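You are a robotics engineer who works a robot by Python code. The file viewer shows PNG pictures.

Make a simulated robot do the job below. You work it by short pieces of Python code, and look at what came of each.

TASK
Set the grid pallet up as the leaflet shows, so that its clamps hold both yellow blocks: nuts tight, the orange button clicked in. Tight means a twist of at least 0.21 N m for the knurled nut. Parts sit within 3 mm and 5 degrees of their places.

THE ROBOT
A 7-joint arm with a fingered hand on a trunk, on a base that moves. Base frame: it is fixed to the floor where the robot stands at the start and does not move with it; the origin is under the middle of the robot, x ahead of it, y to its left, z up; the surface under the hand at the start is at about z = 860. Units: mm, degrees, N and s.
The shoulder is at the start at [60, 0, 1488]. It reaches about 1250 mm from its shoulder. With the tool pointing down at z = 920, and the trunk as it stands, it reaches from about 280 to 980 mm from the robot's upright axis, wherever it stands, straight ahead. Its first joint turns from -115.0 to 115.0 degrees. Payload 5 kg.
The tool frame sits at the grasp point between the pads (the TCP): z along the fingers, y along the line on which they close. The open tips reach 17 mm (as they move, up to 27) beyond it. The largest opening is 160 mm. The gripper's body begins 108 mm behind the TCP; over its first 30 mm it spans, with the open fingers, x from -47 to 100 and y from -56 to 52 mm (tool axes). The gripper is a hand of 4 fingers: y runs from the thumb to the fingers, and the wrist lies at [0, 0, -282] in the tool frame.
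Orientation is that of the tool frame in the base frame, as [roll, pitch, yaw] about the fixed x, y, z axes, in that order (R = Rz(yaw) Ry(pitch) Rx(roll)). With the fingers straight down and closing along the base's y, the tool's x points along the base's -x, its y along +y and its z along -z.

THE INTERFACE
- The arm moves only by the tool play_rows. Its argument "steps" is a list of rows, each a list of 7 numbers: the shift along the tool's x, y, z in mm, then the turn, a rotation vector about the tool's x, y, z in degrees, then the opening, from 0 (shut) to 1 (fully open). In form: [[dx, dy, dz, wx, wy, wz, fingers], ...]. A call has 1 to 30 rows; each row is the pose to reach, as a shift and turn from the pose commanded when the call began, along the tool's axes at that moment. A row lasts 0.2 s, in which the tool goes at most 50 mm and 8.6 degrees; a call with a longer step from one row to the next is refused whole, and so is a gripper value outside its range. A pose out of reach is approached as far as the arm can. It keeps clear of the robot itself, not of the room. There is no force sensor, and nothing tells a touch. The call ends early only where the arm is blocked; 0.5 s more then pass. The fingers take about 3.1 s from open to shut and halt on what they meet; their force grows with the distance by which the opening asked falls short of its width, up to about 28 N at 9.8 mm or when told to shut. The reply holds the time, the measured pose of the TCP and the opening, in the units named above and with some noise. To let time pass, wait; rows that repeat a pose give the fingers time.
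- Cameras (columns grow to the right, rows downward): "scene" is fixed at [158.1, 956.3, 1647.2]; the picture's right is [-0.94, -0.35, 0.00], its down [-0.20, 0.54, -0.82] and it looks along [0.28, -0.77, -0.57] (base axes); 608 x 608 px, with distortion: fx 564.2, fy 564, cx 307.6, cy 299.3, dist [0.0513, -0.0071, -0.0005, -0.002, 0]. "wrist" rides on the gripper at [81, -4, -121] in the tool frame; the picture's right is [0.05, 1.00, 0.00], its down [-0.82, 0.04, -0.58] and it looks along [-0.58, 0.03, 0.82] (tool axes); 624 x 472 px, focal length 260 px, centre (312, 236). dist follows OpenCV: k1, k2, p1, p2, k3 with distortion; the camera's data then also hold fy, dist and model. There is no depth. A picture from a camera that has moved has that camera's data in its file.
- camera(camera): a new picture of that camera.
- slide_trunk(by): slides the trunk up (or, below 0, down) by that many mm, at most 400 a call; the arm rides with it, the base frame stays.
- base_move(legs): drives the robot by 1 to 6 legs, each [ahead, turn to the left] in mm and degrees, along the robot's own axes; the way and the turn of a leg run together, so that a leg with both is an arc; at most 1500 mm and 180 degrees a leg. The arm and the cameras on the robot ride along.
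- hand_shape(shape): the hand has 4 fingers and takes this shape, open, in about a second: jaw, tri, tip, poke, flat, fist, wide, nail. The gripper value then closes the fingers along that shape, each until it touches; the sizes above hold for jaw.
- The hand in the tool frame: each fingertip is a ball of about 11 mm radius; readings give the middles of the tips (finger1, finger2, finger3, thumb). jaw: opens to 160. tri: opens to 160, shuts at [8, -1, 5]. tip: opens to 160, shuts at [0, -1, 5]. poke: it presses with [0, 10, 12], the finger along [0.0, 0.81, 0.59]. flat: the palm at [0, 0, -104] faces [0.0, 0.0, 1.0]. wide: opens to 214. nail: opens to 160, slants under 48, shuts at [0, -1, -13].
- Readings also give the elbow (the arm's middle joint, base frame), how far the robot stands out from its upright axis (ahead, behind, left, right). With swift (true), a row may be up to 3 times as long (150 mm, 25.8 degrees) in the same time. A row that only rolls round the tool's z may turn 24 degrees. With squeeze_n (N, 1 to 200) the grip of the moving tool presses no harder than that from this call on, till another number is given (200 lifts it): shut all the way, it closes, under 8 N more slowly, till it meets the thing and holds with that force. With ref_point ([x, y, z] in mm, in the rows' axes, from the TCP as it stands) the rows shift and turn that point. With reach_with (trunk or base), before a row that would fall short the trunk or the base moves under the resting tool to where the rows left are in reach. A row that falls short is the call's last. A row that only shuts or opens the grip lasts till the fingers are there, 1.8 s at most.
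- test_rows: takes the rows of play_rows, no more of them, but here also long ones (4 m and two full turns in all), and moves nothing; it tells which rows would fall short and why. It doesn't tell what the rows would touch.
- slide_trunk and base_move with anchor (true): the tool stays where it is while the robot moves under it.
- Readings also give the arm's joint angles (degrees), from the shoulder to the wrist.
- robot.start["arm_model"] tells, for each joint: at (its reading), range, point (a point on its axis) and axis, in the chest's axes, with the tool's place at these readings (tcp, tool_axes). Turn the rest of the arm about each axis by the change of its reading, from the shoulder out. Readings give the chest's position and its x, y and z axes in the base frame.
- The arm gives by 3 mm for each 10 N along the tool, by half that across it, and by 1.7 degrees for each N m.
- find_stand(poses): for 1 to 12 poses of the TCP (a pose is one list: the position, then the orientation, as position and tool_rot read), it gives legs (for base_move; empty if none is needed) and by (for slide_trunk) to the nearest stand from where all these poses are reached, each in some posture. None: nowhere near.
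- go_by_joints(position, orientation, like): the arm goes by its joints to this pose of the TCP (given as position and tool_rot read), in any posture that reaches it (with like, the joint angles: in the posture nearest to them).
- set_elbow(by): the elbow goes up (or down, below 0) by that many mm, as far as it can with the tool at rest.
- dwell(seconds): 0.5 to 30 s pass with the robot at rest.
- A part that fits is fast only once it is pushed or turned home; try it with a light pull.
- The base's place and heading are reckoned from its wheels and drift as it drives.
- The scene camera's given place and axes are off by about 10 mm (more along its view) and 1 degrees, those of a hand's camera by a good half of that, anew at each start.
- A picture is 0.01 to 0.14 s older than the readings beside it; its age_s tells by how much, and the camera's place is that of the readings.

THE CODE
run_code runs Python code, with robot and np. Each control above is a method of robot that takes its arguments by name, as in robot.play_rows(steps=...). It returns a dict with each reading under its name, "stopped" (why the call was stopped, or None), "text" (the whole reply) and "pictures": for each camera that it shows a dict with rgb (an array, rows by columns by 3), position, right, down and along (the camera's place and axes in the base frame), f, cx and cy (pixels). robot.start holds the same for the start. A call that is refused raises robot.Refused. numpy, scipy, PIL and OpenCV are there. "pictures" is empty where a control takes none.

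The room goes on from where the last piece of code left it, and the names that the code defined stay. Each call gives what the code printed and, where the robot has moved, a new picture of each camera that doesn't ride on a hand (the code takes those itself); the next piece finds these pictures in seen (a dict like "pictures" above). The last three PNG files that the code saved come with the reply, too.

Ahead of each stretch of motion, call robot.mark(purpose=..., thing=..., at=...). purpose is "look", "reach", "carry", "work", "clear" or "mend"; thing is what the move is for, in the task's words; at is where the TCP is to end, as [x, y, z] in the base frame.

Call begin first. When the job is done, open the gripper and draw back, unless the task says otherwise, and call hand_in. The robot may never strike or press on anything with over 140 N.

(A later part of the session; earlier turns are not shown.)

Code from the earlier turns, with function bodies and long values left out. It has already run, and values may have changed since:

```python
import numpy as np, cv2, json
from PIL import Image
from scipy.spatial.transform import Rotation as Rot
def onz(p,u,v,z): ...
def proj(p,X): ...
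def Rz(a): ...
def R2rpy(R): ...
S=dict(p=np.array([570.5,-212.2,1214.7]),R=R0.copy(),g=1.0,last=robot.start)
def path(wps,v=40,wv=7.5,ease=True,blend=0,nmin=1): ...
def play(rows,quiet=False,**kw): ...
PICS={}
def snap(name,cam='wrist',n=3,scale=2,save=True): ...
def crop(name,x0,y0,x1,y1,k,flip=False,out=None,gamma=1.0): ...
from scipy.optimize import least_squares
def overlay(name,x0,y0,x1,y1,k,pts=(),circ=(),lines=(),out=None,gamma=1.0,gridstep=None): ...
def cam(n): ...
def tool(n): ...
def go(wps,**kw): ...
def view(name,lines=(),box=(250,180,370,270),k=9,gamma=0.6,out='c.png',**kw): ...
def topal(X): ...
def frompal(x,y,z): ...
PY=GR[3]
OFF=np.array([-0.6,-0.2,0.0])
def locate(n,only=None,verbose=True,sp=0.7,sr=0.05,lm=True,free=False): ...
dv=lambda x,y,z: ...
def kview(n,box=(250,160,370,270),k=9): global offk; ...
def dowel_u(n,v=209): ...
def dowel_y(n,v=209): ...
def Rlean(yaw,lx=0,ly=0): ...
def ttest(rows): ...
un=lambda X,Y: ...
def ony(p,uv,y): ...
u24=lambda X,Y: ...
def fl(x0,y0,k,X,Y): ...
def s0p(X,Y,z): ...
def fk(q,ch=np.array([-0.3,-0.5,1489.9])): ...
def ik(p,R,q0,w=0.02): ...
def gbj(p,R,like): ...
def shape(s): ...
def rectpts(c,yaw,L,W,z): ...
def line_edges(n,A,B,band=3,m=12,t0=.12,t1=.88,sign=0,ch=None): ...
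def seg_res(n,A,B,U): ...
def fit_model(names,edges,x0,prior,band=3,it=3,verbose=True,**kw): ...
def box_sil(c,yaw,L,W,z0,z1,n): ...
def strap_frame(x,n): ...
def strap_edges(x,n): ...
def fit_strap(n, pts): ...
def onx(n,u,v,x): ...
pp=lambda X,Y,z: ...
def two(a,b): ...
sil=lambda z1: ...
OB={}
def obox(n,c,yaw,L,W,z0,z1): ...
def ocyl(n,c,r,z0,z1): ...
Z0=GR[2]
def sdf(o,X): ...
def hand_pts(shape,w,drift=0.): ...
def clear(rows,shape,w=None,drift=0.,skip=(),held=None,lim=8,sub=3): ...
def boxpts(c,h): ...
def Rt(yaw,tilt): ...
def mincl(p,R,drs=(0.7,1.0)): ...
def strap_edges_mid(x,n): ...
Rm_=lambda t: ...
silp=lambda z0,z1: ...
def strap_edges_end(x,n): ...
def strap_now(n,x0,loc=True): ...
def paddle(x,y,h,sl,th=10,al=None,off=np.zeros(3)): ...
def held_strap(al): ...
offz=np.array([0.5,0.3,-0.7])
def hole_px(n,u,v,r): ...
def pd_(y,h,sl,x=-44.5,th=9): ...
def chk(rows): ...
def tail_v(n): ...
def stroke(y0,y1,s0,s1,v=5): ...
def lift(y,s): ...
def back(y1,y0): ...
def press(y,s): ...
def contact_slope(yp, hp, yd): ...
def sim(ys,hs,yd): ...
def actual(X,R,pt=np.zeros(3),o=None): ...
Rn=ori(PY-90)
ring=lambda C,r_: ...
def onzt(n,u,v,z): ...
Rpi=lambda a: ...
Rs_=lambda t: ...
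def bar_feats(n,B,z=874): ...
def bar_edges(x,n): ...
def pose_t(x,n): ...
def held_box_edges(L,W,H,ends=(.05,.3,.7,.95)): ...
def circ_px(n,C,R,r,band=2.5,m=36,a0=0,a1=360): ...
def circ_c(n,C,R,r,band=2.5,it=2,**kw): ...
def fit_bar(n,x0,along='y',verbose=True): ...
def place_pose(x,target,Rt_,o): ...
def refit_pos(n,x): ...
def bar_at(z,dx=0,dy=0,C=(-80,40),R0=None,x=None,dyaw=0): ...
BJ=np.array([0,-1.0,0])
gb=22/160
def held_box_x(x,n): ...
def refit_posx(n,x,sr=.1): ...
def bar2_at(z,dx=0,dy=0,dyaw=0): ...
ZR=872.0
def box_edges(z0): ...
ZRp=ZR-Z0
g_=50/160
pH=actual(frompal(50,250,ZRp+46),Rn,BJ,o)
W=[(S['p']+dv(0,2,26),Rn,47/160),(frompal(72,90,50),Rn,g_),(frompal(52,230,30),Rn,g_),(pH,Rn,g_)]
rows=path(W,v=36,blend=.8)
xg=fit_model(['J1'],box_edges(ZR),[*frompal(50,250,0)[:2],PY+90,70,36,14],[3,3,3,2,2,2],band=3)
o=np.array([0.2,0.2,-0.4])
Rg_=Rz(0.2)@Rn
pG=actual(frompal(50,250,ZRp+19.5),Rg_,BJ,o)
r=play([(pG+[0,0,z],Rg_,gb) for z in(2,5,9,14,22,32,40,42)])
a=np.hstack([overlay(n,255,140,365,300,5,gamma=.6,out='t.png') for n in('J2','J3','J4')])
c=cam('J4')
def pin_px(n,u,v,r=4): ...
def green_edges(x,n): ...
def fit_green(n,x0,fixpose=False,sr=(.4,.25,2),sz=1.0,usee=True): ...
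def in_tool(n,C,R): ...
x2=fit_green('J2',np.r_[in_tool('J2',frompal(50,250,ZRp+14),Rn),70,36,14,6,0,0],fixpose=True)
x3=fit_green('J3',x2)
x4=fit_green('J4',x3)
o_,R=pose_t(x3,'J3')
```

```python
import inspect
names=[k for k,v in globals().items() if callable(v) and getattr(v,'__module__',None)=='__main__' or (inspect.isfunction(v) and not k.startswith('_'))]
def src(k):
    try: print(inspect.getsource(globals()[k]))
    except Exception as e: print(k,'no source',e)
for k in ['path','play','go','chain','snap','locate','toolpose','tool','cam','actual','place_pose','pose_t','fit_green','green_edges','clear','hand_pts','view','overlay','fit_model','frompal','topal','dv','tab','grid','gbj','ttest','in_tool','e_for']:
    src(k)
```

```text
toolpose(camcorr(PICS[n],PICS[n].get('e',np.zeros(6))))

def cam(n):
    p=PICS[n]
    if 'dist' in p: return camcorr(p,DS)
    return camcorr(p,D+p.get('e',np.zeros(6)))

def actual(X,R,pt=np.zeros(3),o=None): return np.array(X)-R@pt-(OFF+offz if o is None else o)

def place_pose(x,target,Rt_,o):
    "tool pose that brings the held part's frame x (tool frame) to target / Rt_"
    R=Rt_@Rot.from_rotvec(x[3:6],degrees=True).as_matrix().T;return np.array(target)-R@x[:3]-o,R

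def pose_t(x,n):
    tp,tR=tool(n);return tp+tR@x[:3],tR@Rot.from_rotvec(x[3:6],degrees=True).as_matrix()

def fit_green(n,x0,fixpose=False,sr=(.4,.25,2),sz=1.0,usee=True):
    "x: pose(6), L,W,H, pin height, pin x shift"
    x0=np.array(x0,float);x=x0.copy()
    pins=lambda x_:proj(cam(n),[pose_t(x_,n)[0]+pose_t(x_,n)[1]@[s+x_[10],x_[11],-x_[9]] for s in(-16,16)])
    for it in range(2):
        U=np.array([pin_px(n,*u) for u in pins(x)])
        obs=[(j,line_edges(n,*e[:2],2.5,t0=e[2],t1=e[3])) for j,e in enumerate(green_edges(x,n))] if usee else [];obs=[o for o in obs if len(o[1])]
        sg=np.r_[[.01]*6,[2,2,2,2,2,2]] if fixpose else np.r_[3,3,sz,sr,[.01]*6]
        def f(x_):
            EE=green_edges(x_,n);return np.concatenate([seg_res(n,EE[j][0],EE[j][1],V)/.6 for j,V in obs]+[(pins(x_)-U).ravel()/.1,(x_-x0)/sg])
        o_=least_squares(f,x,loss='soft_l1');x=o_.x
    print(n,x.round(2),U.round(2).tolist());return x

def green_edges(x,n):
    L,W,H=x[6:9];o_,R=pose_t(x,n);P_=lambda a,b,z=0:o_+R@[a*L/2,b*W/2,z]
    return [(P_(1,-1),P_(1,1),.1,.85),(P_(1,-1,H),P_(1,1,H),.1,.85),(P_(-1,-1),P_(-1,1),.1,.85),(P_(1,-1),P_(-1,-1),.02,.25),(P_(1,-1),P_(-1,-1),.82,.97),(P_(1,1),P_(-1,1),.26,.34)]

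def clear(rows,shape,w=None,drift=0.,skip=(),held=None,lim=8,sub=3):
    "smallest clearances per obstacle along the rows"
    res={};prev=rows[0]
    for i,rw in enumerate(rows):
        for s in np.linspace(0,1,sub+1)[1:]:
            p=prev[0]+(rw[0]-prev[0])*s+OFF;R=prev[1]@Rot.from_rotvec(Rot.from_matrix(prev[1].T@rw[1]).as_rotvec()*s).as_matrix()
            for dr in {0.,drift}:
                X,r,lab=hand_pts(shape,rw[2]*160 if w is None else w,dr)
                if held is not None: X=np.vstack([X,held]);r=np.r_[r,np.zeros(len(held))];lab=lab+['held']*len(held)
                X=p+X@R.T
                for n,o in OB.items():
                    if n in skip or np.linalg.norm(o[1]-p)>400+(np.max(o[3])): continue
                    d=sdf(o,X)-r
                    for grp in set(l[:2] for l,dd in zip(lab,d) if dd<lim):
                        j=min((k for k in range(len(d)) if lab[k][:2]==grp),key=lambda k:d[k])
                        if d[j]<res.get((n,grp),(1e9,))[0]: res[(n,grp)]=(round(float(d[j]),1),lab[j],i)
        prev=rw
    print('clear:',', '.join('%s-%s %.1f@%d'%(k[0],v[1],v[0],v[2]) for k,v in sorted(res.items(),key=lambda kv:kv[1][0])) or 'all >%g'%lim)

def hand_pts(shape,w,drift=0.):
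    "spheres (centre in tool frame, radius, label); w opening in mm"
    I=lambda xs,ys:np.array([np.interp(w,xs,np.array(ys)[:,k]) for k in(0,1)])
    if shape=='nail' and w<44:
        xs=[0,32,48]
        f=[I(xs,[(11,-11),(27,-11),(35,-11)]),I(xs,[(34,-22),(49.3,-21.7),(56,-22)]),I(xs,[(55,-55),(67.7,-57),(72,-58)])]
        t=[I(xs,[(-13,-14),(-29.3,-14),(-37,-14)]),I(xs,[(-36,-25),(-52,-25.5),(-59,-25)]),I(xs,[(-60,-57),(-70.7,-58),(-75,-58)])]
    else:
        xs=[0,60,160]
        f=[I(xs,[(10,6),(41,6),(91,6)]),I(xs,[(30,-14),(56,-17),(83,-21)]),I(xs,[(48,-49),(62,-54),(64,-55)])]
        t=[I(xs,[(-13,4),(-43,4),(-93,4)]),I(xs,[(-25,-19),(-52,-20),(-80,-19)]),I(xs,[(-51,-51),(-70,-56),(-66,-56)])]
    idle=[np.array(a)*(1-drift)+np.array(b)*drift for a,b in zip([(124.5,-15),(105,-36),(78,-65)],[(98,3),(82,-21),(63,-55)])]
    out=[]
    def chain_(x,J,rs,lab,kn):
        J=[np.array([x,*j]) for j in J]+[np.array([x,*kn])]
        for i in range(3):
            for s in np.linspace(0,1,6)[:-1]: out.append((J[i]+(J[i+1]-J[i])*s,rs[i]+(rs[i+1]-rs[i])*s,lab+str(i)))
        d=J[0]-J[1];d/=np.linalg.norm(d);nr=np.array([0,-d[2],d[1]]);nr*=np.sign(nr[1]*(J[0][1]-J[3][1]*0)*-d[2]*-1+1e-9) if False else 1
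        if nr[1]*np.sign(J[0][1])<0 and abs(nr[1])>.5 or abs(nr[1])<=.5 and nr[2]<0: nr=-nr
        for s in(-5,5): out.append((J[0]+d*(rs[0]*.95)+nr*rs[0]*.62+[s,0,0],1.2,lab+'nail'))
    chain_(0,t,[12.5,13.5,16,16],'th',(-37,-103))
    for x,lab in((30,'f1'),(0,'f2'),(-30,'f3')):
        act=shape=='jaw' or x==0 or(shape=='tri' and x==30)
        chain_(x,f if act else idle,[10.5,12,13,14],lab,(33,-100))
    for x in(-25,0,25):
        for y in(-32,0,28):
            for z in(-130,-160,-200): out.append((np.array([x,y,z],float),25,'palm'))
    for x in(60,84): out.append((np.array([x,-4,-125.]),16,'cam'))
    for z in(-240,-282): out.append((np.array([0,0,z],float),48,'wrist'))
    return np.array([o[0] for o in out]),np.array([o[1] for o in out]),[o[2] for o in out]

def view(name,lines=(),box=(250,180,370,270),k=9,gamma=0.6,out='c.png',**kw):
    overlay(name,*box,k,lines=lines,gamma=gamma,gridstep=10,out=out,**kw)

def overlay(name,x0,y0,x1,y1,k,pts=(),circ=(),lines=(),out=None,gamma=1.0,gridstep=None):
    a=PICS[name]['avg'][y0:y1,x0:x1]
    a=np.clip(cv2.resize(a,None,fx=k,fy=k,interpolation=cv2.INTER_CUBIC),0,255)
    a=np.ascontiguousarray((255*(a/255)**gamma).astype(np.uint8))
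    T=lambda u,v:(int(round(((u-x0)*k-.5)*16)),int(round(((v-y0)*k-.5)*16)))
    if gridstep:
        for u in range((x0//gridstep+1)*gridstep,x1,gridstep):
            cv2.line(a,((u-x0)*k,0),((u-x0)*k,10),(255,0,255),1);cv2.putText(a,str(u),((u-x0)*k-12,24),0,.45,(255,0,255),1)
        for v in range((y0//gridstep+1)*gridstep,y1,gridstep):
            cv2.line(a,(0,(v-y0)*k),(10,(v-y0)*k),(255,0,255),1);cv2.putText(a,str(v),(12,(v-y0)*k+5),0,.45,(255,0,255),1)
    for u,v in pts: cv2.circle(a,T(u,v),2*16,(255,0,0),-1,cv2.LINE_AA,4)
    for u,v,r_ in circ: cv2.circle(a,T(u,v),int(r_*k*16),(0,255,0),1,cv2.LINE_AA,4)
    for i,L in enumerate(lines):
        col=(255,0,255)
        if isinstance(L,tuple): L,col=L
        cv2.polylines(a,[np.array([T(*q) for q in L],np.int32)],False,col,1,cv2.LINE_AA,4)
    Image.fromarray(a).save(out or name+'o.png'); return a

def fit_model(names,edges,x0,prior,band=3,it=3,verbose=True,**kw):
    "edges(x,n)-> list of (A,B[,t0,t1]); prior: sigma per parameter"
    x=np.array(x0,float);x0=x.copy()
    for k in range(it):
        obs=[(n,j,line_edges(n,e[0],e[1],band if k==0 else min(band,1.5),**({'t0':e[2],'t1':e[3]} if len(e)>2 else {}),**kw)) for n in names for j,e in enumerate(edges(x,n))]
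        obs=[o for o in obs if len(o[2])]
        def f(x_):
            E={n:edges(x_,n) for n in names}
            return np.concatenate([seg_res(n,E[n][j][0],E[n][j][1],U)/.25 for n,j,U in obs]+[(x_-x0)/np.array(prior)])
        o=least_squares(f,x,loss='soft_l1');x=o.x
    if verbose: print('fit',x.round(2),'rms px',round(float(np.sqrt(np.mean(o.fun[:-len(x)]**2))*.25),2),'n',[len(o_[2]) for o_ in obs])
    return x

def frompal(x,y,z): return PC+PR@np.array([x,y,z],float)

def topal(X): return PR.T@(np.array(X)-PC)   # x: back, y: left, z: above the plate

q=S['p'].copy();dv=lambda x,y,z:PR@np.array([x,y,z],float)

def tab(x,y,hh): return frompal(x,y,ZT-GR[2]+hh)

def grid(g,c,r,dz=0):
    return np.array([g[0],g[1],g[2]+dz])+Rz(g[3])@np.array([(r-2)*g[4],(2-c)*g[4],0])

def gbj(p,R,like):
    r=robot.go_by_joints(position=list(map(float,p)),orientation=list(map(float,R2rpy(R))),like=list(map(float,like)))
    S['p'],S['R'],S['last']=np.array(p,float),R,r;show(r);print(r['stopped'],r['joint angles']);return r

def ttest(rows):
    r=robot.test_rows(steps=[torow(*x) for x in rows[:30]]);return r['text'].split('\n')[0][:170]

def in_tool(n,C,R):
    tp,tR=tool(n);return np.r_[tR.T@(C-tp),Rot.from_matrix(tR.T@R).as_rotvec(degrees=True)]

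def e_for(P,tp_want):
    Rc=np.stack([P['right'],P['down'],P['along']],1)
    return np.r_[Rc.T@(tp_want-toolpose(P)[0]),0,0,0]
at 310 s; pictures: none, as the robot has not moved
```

```python
snap('K0','wrist');snap('K0s','scene',scale=3)
print(topal(S['p']),S['last']['joint angles'],S['last']['opening'])
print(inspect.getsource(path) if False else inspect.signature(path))
```

```text
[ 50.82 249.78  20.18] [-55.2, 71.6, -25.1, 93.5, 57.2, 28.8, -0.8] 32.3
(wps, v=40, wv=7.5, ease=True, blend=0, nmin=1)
at 310 s; pictures: K0.png, K0s.png
```

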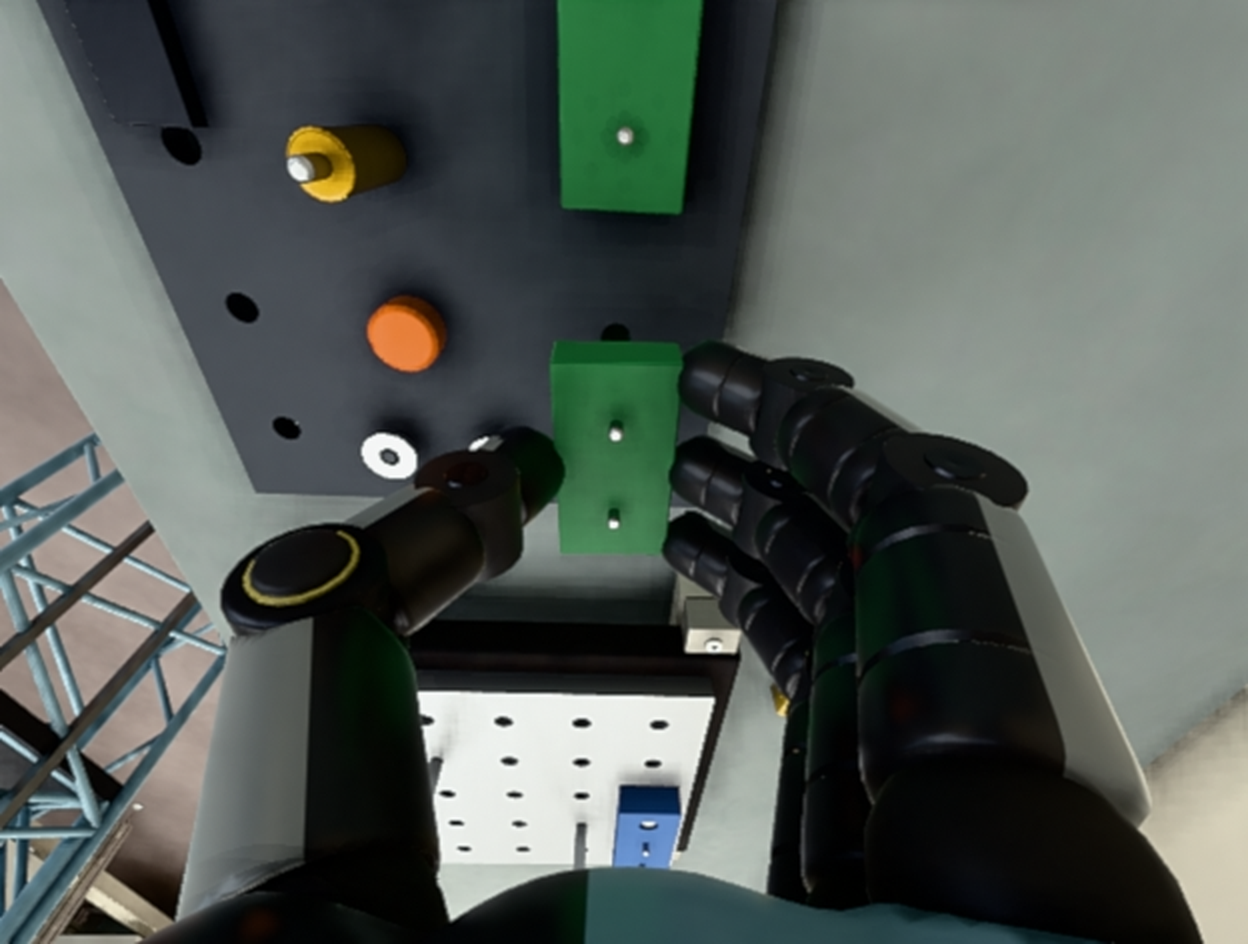

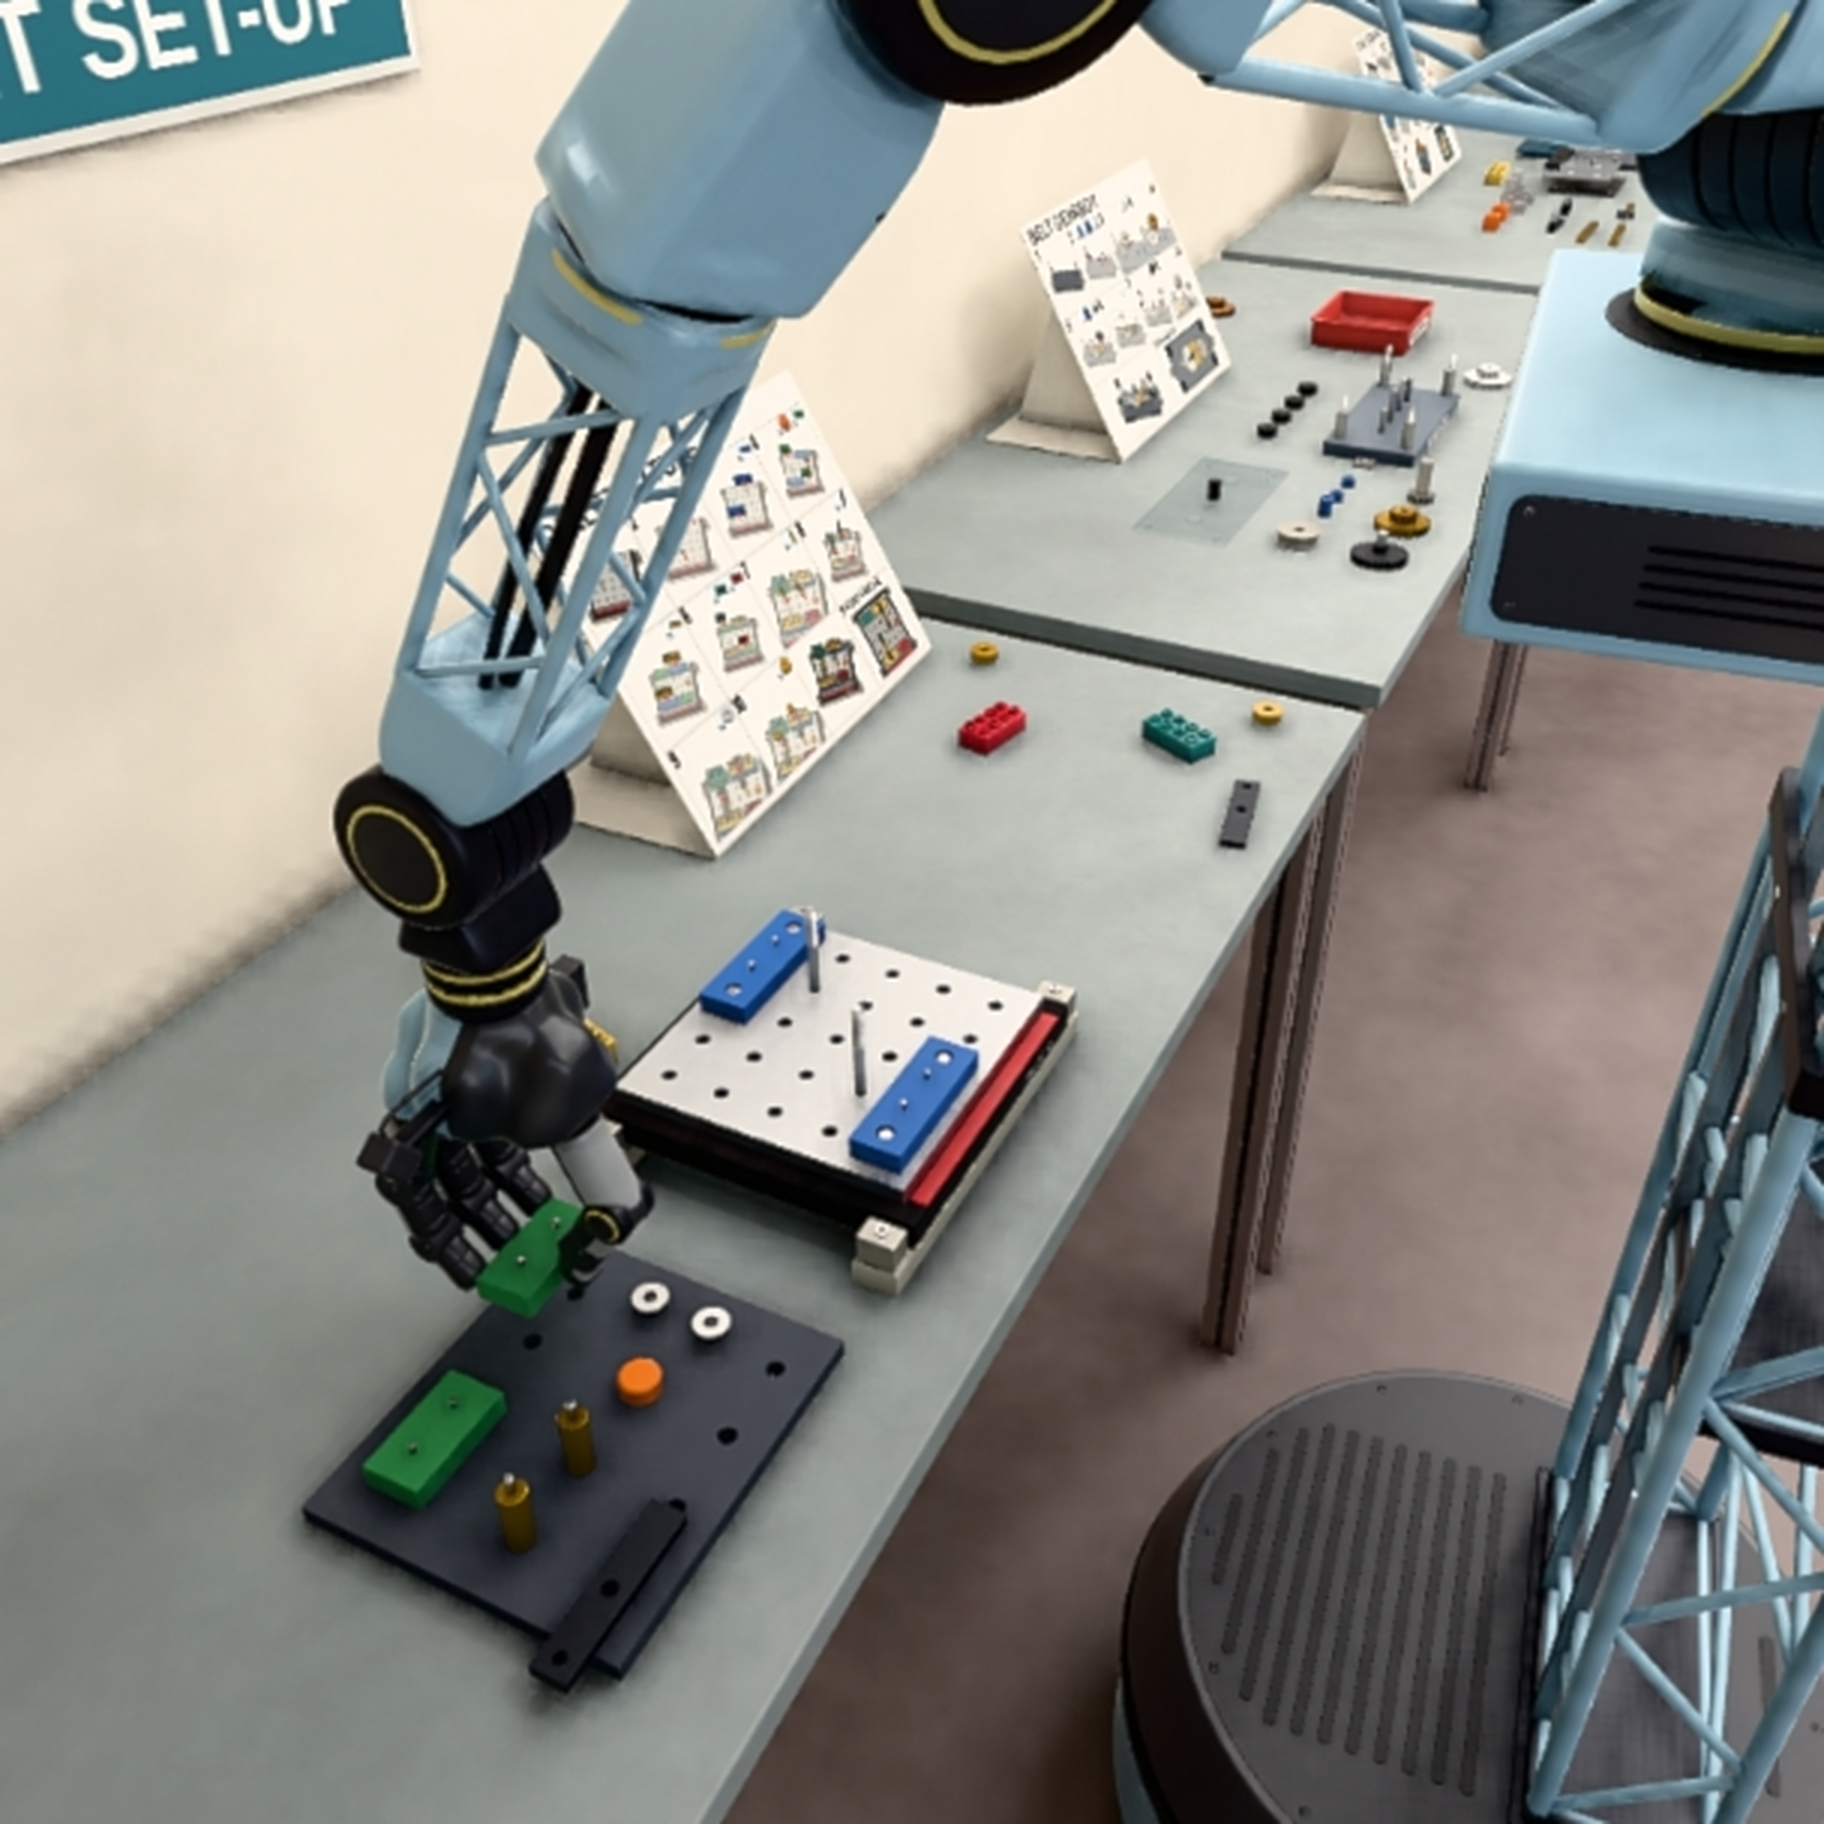

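```python
print(x4.round(2))
OB.pop('green0',None)
xg=x4.copy();xg[3:5]=0;xg[5]=-1.2
def green_at(z,C,x,dx=0,dy=0,dyaw=0,o=None):
    "bottom of the green z above the plate"
    return place_pose(x,frompal(C[0]+dx,C[1]+dy,z+x[8]),Rz(dyaw)@Rn,OFF+offz if o is None else o)
pH,RH=green_at(20,(-80,-60),xg);print(topal(pH),R2rpy(RH))
gb=S['g']
rows=path([(frompal(45,230,75),RH,gb),(frompal(20,160,106),RH,gb),(frompal(-60,-20,106),RH,gb),(frompal(*topal(pH)[:2],85),RH,gb),(pH,RH,gb)],v=38,blend=0.8)
held=np.array([[a,b-1,z] for a in(-34,-17,0,17,34) for b in(-18,0,18) for z in(5,20)]+[[a,-1,32] for a in(-20,20)],float)
clear(rows,'jaw',w=36,held=held,lim=12);print(len(rows),ttest(rows))
print(np.array([topal(r[0]) for r in rows]).round(0))
```

```text
[ 0.16 -1.    5.18  2.19 -1.44 -1.09 68.25 36.04 14.95  7.03 -0.44 -0.3 ]
[-78.89 -60.27  40.83] [180.     0.    82.51]
clear: plate-held 8.8@12, stud1-held 8.9@8
13 every row is in reach
[[ 49. 244.  37.]
 [ 44. 227.  68.]
 [ 35. 201.  88.]
 [ 23. 169. 100.]
 [  9. 136. 106.]
 [ -6. 102. 106.]
 [-21.  68. 106.]
 [-36.  34. 106.]
 [-51.   1. 106.]
 [-65. -31.  99.]
 [-76. -54.  79.]
 [-79. -60.  54.]
 [-79. -60.  41.]]
at 310 s; pictures: scene
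```

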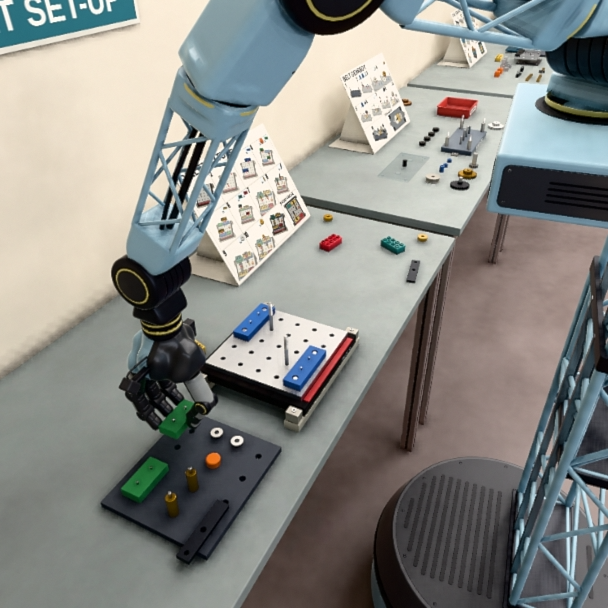

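```python
robot.mark(purpose='carry',thing='green rest (front right)',at=[float(v) for v in green_at(0,(-80,-60),xg)[0]])
play(rows)
snap('K1');snap('K1s','scene',save=False)
o=locate('K1');x5=fit_green('K1',x4)
print(topal(pose_t(x5,'K1')[0]),Rot.from_matrix(pose_t(x5,'K1')[1]@Rn.T).as_rotvec(degrees=True))
crop('K1s',270,290,400,420,8,out='K1sc.png')
```

```text
t 313.4 pos [434.4, 103.0, 955.6] rot [-179.9, -0.1, 82.5] open 32.3 q [0.2, 62.5, 14.7, 133.2, 41.8, -19.6, -26.1]  
   cmd [432.94 104.19 954.55] err [ 1.46 -1.19  1.05] rot err [ 0.11  0.09 -0.01]
K1 holes 5 [] tool [433.83 103.14 954.13] off [ 0.88 -1.06 -0.42] rot off [0.01 0.12 0.09]
K1 [ 0.26 -0.8   4.81  1.75 -1.45 -0.88 68.25 36.04 14.95  7.03 -0.43 -0.3 ] [[306.99, 262.49], [308.0, 217.89]]
[-78.7  -60.95  35.61] [-1.23  2.03 -0.23]
at 313 s; pictures: scene, K1.png, K1sc.png
```

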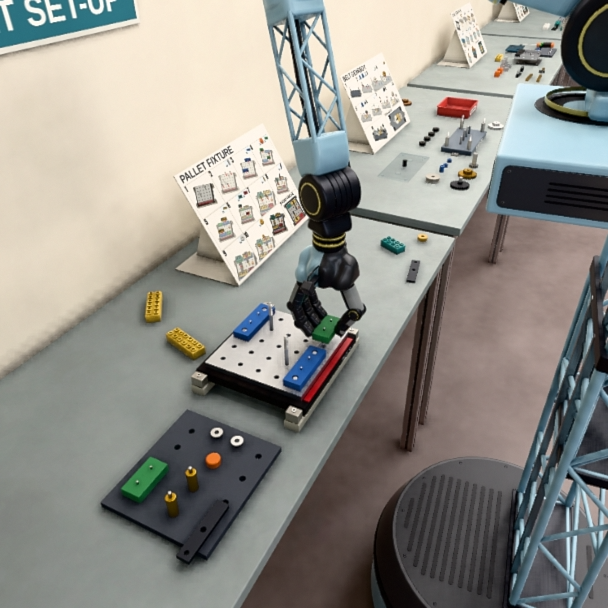

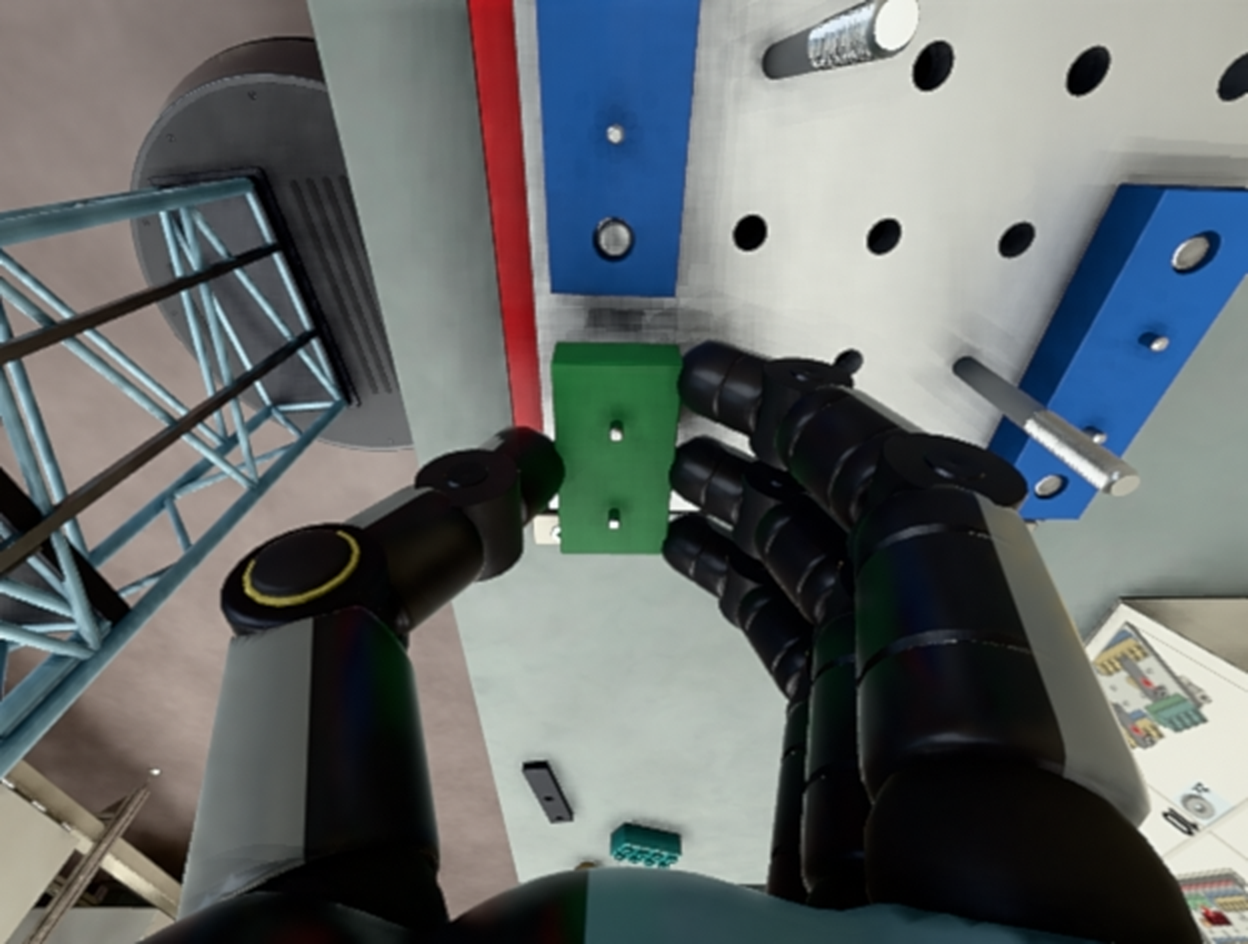

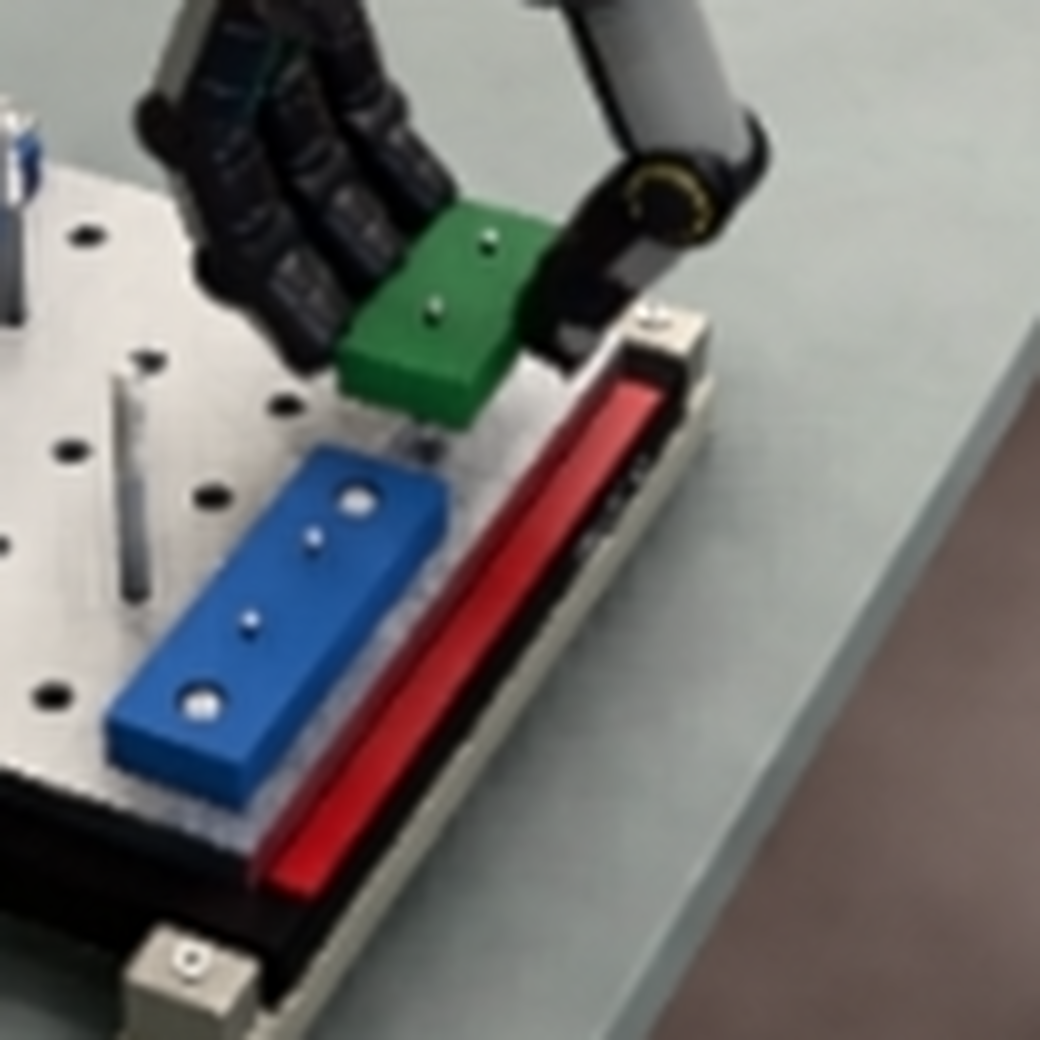

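```python
print([k for k in PICS if k.startswith('J')]);print(x2.round(2))
ims=[]
for n,x in(('J2',x2),('K1',x5)):
    L=[(proj(cam(n),[e[0],e[1]]),(255,0,255)) for e in green_edges(x,n)]
    ims.append(overlay(n,265,160,355,290,9,lines=[],gamma=.6,out='t.png'))
Image.fromarray(np.hstack(ims)).save('c.png')
for n,x in(('J2',x2),('J4',x4),('K0',x4),('K1',x5)):
    for j,e in enumerate(green_edges(x,n)[:3]):
        U=line_edges(n,*e[:2],2.5,t0=e[2],t1=e[3],m=20)
        if len(U)>3: 
            k=np.polyfit(U[:,0]-308,U[:,1],1);print(n,j,len(U),'slope deg %.2f'%np.degrees(k[0]),'v %.2f'%k[1],'rms %.2f'%np.std(np.polyval(k,U[:,0]-308)-U[:,1]))
```

```text
['J1', 'J2', 'J3', 'J4']
[ 0.71 -1.63  5.41 -0.19  0.05  0.19 68.24 36.04 14.95  7.04 -0.44 -0.3 ]
J2 0 20 slope deg 2.02 v 181.35 rms 0.43
J2 1 19 slope deg 2.24 v 170.58 rms 0.20
J2 2 19 slope deg 1.73 v 276.95 rms 0.10
J4 0 20 slope deg 1.42 v 182.23 rms 0.41
J4 1 20 slope deg 0.44 v 170.78 rms 0.21
J4 2 20 slope deg 0.71 v 276.94 rms 0.21
K0 0 20 slope deg 1.28 v 182.15 rms 0.48
K0 1 20 slope deg 0.30 v 170.81 rms 0.21
K0 2 20 slope deg 0.68 v 276.94 rms 0.20
K1 0 20 slope deg 0.56 v 182.83 rms 0.15
K1 1 20 slope deg 0.74 v 171.28 rms 0.10
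K1 2 20 slope deg 0.39 v 277.11 rms 0.04
at 313 s; pictures: t.png, c.png
```

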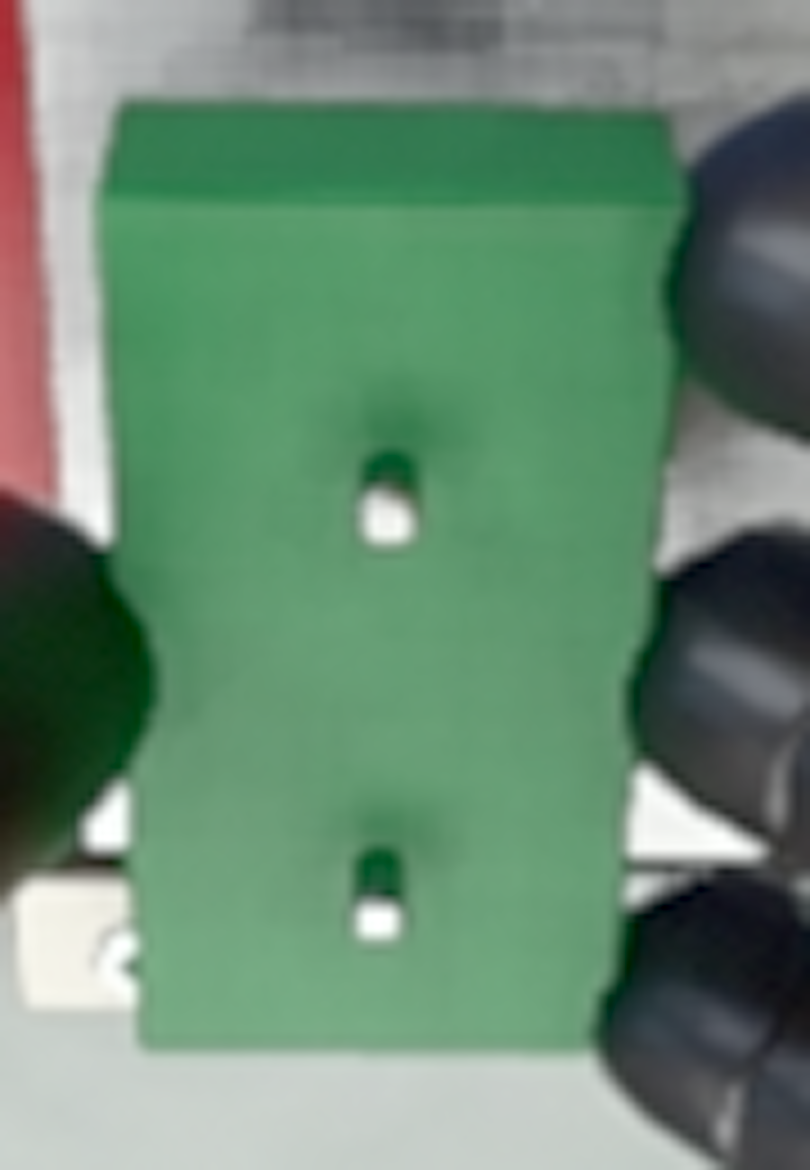

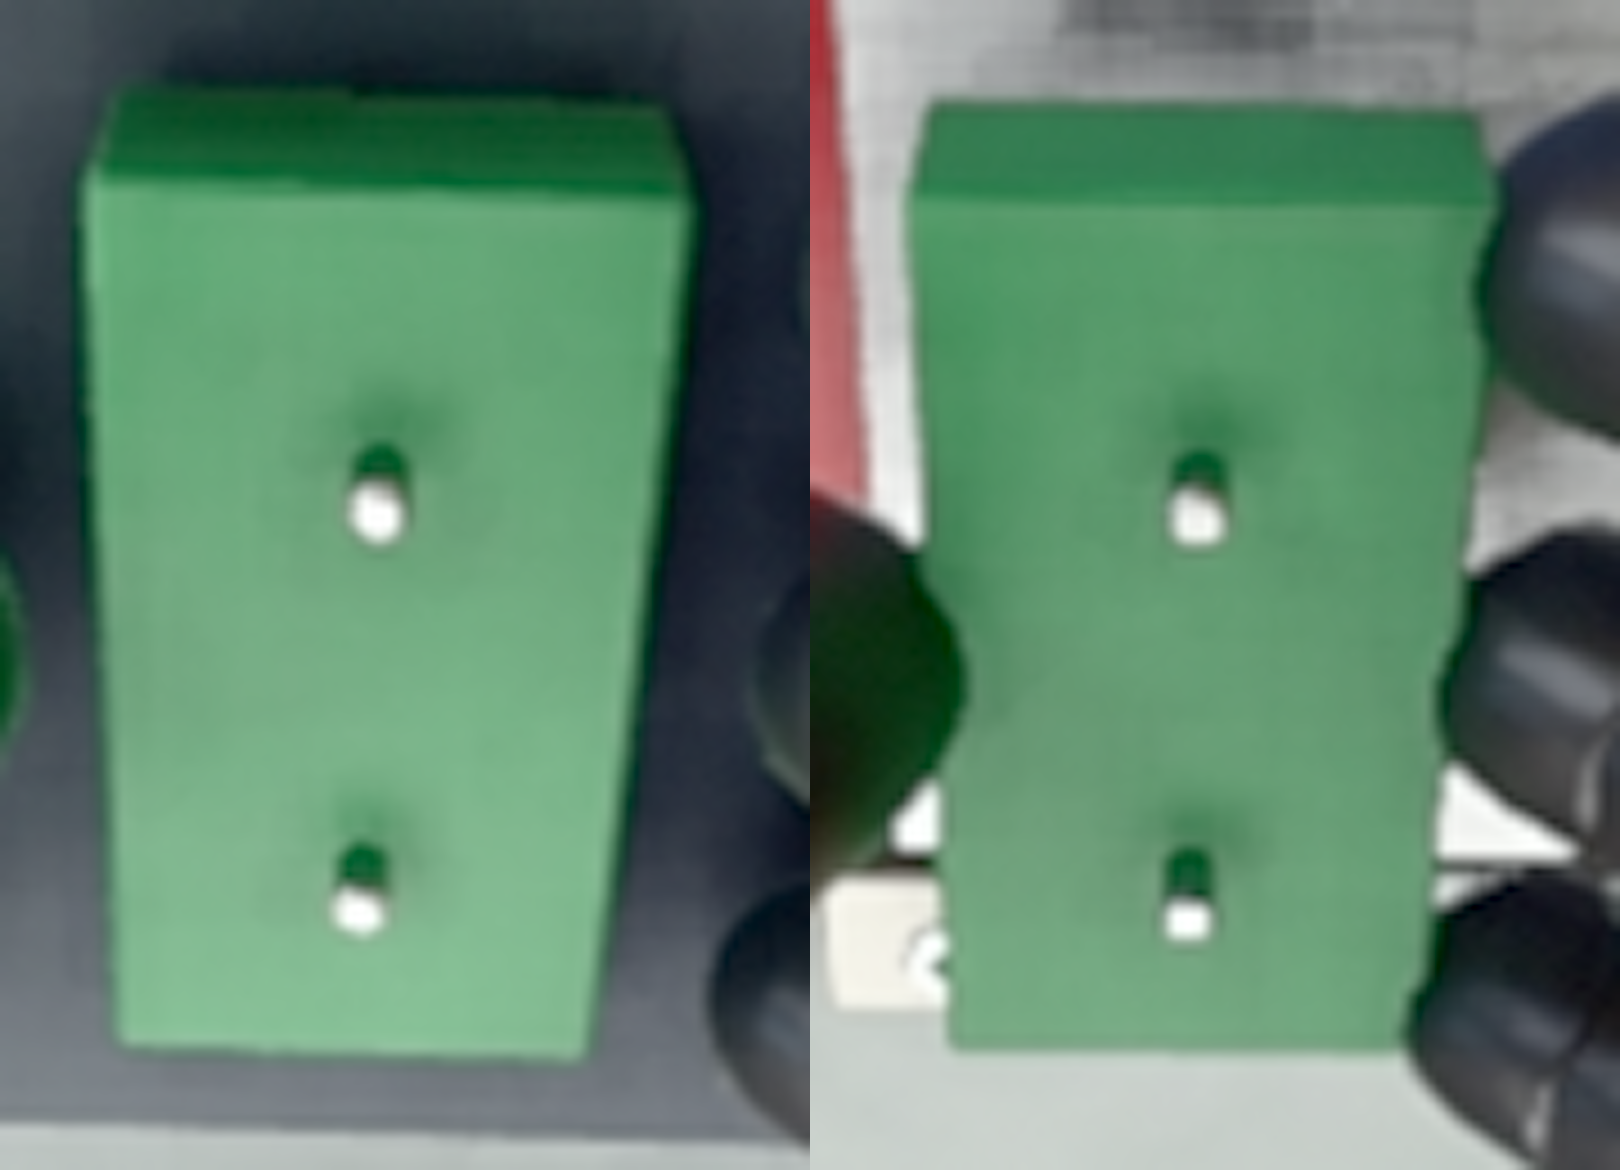

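```python
x0=x5.copy();x0[3:6]=[0.8,-0.5,-1.0]
xg=fit_green('K1',x0,sr=(.02,.02,.05),sz=0.6)
xg[0]-=0.15;xg[1]-=0.1
p,R=green_at(13.5,(-80,-60),xg)
go([(p,R,gb)],v=5)
snap('K2',save=False);o=locate('K2');x_=fit_green('K2',xg,sr=(.02,.02,.05),sz=0.6)
C,Rg=pose_t(xg,'K2');print(topal(C),Rot.from_matrix(Rg@Rn.T).as_rotvec(degrees=True),topal(C+Rg@[0,0,25]))
```

```text
K1 [ 0.37 -0.73  4.52  0.8  -0.5  -0.99 68.25 36.04 14.95  7.03 -0.43 -0.3 ] [[306.99, 262.49], [308.0, 217.89]]
t 314.3 pos [433.6, 105.1, 946.4] rot [179.2, -0.6, 82.7] open 32.3 q [1.6, 64.0, 15.9, 133.2, 40.0, -22.0, -25.2]  
   cmd [432.69 104.13 947.4 ] err [ 0.91  0.97 -1.  ] rot err [ 0.09 -0.01 -0.02]
K2 holes 4 [] tool [433.55 104.23 946.87] off [ 0.86  0.11 -0.53] rot off [-0.01  0.13 -0.1 ]
K2 [ 0.2  -0.84  4.94  0.8  -0.51 -0.99 68.25 36.03 14.95  7.03 -0.43 -0.29] [[306.93, 262.38], [308.01, 217.91]]
[-79.06 -59.89  28.62] [-0.01  0.13 -0.1 ] [-79.11 -59.9    3.62]
at 314 s; pictures: scene
```

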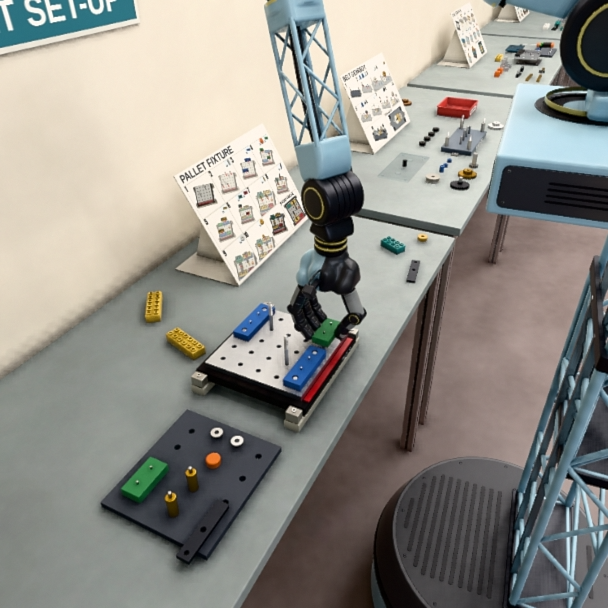

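```python
og=np.array([0.7,0.05,-0.5])
p1,R=green_at(11.5,(-80,-60),xg,o=og);p,R=green_at(6.5,(-80,-60),xg,o=og)
go([(p1,R,gb),(p,R,gb)],v=2.5,ease=False)
def gcheck(n,x):
    snap(n,save=False);o=locate(n);x_=fit_green(n,x,sr=(.3,.3,.3),sz=1.0)
    C,Rg=pose_t(x_,n);print(topal(C),Rot.from_matrix(Rg@Rn.T).as_rotvec(degrees=True),topal(C+Rg@[0,0,15]));return x_
x_=gcheck('K3',xg)
```

```text
t 315.1 pos [431.6, 103.8, 940.6] rot [179.2, -0.6, 82.7] open 32.1 q [1.8, 65.0, 16.0, 132.8, 39.5, -22.6, -25.0]  
   cmd [431.89 104.18 940.2 ] err [-0.29 -0.38  0.4 ] rot err [ 0.09 -0.01 -0.02]
K3 holes 4 [] tool [432.12 103.75 939.63] off [ 0.23 -0.43 -0.57] rot off [-0.02  0.09 -0.07]
K3 [ 0.37 -0.79  4.67  1.12 -1.15 -1.14 68.25 36.03 14.95  7.03 -0.43 -0.3 ] [[307.01, 262.44], [308.05, 217.87]]
[-80.38 -60.38  21.24] [-0.63  0.49  0.07] [-80.48 -60.56   6.24]
at 315 s; pictures: scene
```

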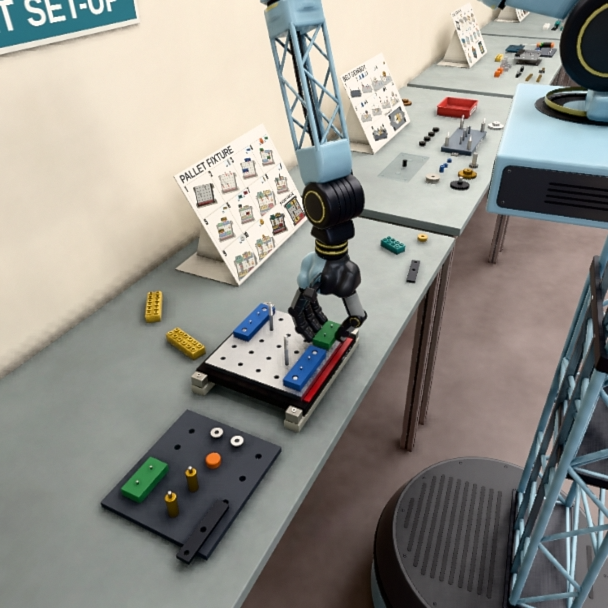

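```python
og=np.array([0.4,-0.15,-0.5])
p,R=green_at(-0.3,(-80,-60),xg,o=og)
go([(p,R,gb)],v=2.5,ease=False)
x_=gcheck('K4',xg)
view('K4',box=(230,130,400,300),k=6)
```

```text
t 316.2 pos [431.9, 104.2, 933.6] rot [179.2, -0.6, 82.5] open 32.1 q [1.9, 65.8, 16.0, 132.3, 39.2, -22.9, -24.9]  
   cmd [432.19 104.38 933.4 ] err [-0.29 -0.18  0.2 ] rot err [ 0.09 -0.01 -0.22]
K4 holes 4 [] tool [432.39 104.28 933.91] off [ 0.2  -0.1   0.51] rot off [-0.03  0.11 -0.12]
K4 [-0.29 -0.9   5.6   1.5  -1.64 -1.34 68.25 36.03 14.95  7.03 -0.43 -0.3 ] [[307.0, 262.5], [308.04, 217.85]]
[-80.28 -60.47  14.58] [-1.08  0.95  0.23] [-80.5  -60.78  -0.41]
at 316 s; pictures: scene, c.png
```

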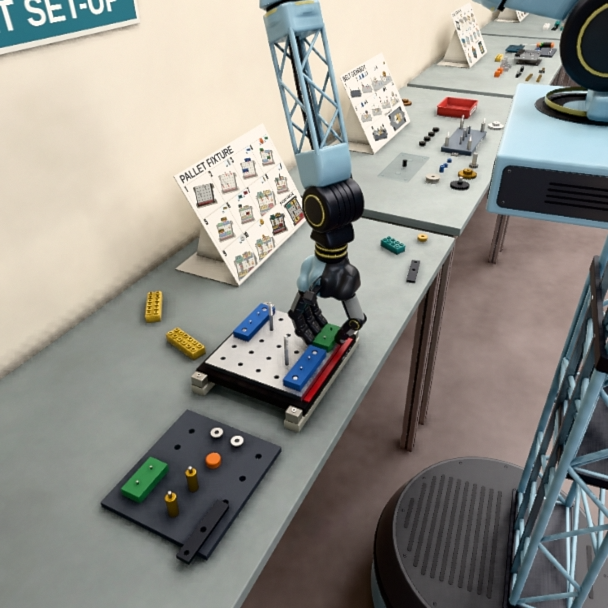

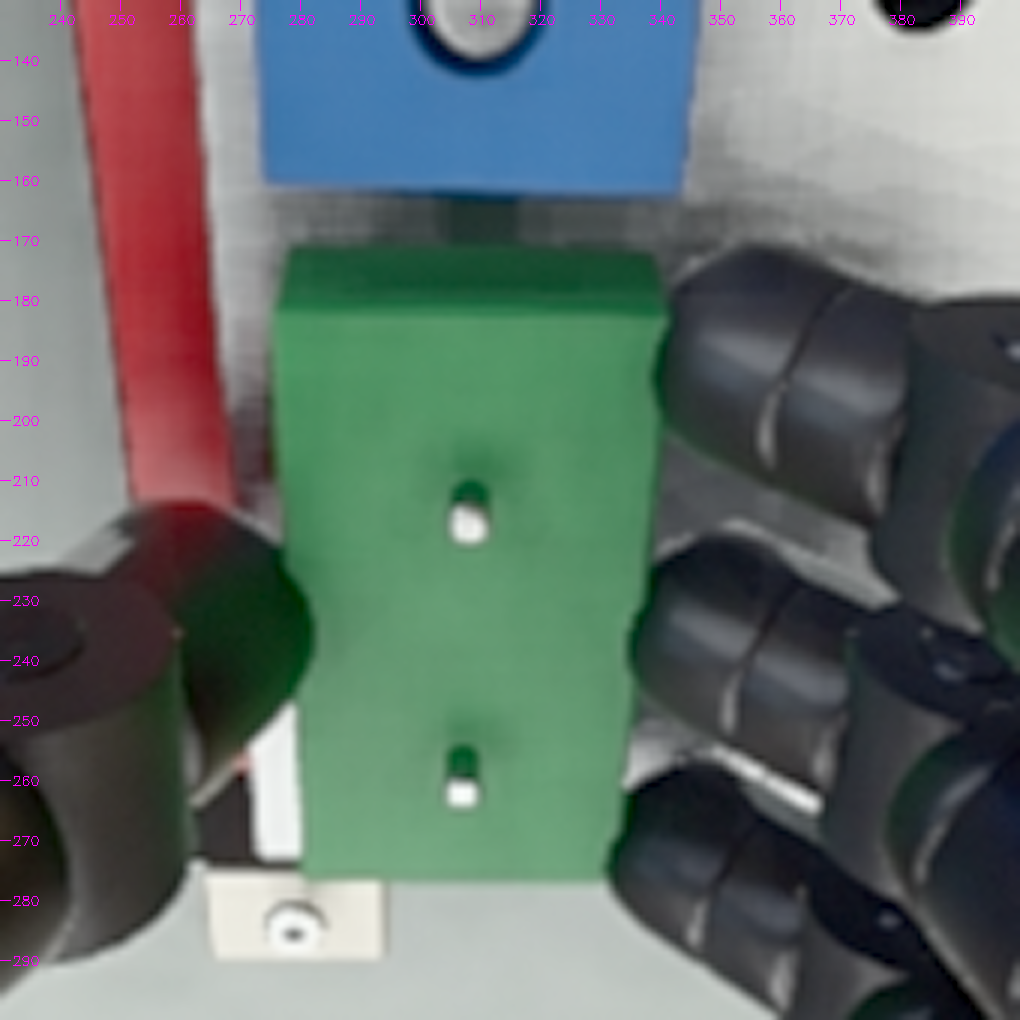

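```python
print(topal(PICS['J2']['cp'])-[0,0,ZRp],topal(PICS['J1']['cp'])-[0,0,ZRp],PICS['J2'].get('tips'))
print(OB['green1'],OB['post0'])
obox('greenF',frompal(-80,-60,0),PY+90,68,36,Z0,Z0+15) if False else None
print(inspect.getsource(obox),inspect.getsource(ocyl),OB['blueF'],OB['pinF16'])
```

```text
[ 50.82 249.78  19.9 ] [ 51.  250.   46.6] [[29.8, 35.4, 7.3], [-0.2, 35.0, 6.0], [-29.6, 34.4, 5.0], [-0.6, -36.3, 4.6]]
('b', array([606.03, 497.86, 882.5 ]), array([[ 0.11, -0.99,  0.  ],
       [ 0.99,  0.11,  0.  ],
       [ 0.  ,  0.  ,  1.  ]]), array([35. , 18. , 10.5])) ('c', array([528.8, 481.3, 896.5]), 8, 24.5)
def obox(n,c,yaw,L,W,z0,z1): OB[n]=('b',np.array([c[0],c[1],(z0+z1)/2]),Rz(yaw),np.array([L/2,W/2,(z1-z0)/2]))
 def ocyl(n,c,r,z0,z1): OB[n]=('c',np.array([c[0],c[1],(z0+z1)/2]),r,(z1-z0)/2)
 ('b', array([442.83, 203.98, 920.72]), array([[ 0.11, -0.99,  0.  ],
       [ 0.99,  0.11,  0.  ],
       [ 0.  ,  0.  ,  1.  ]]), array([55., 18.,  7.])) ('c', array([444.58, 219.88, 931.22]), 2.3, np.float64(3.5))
at 316 s; pictures: none, as the robot has not moved
```

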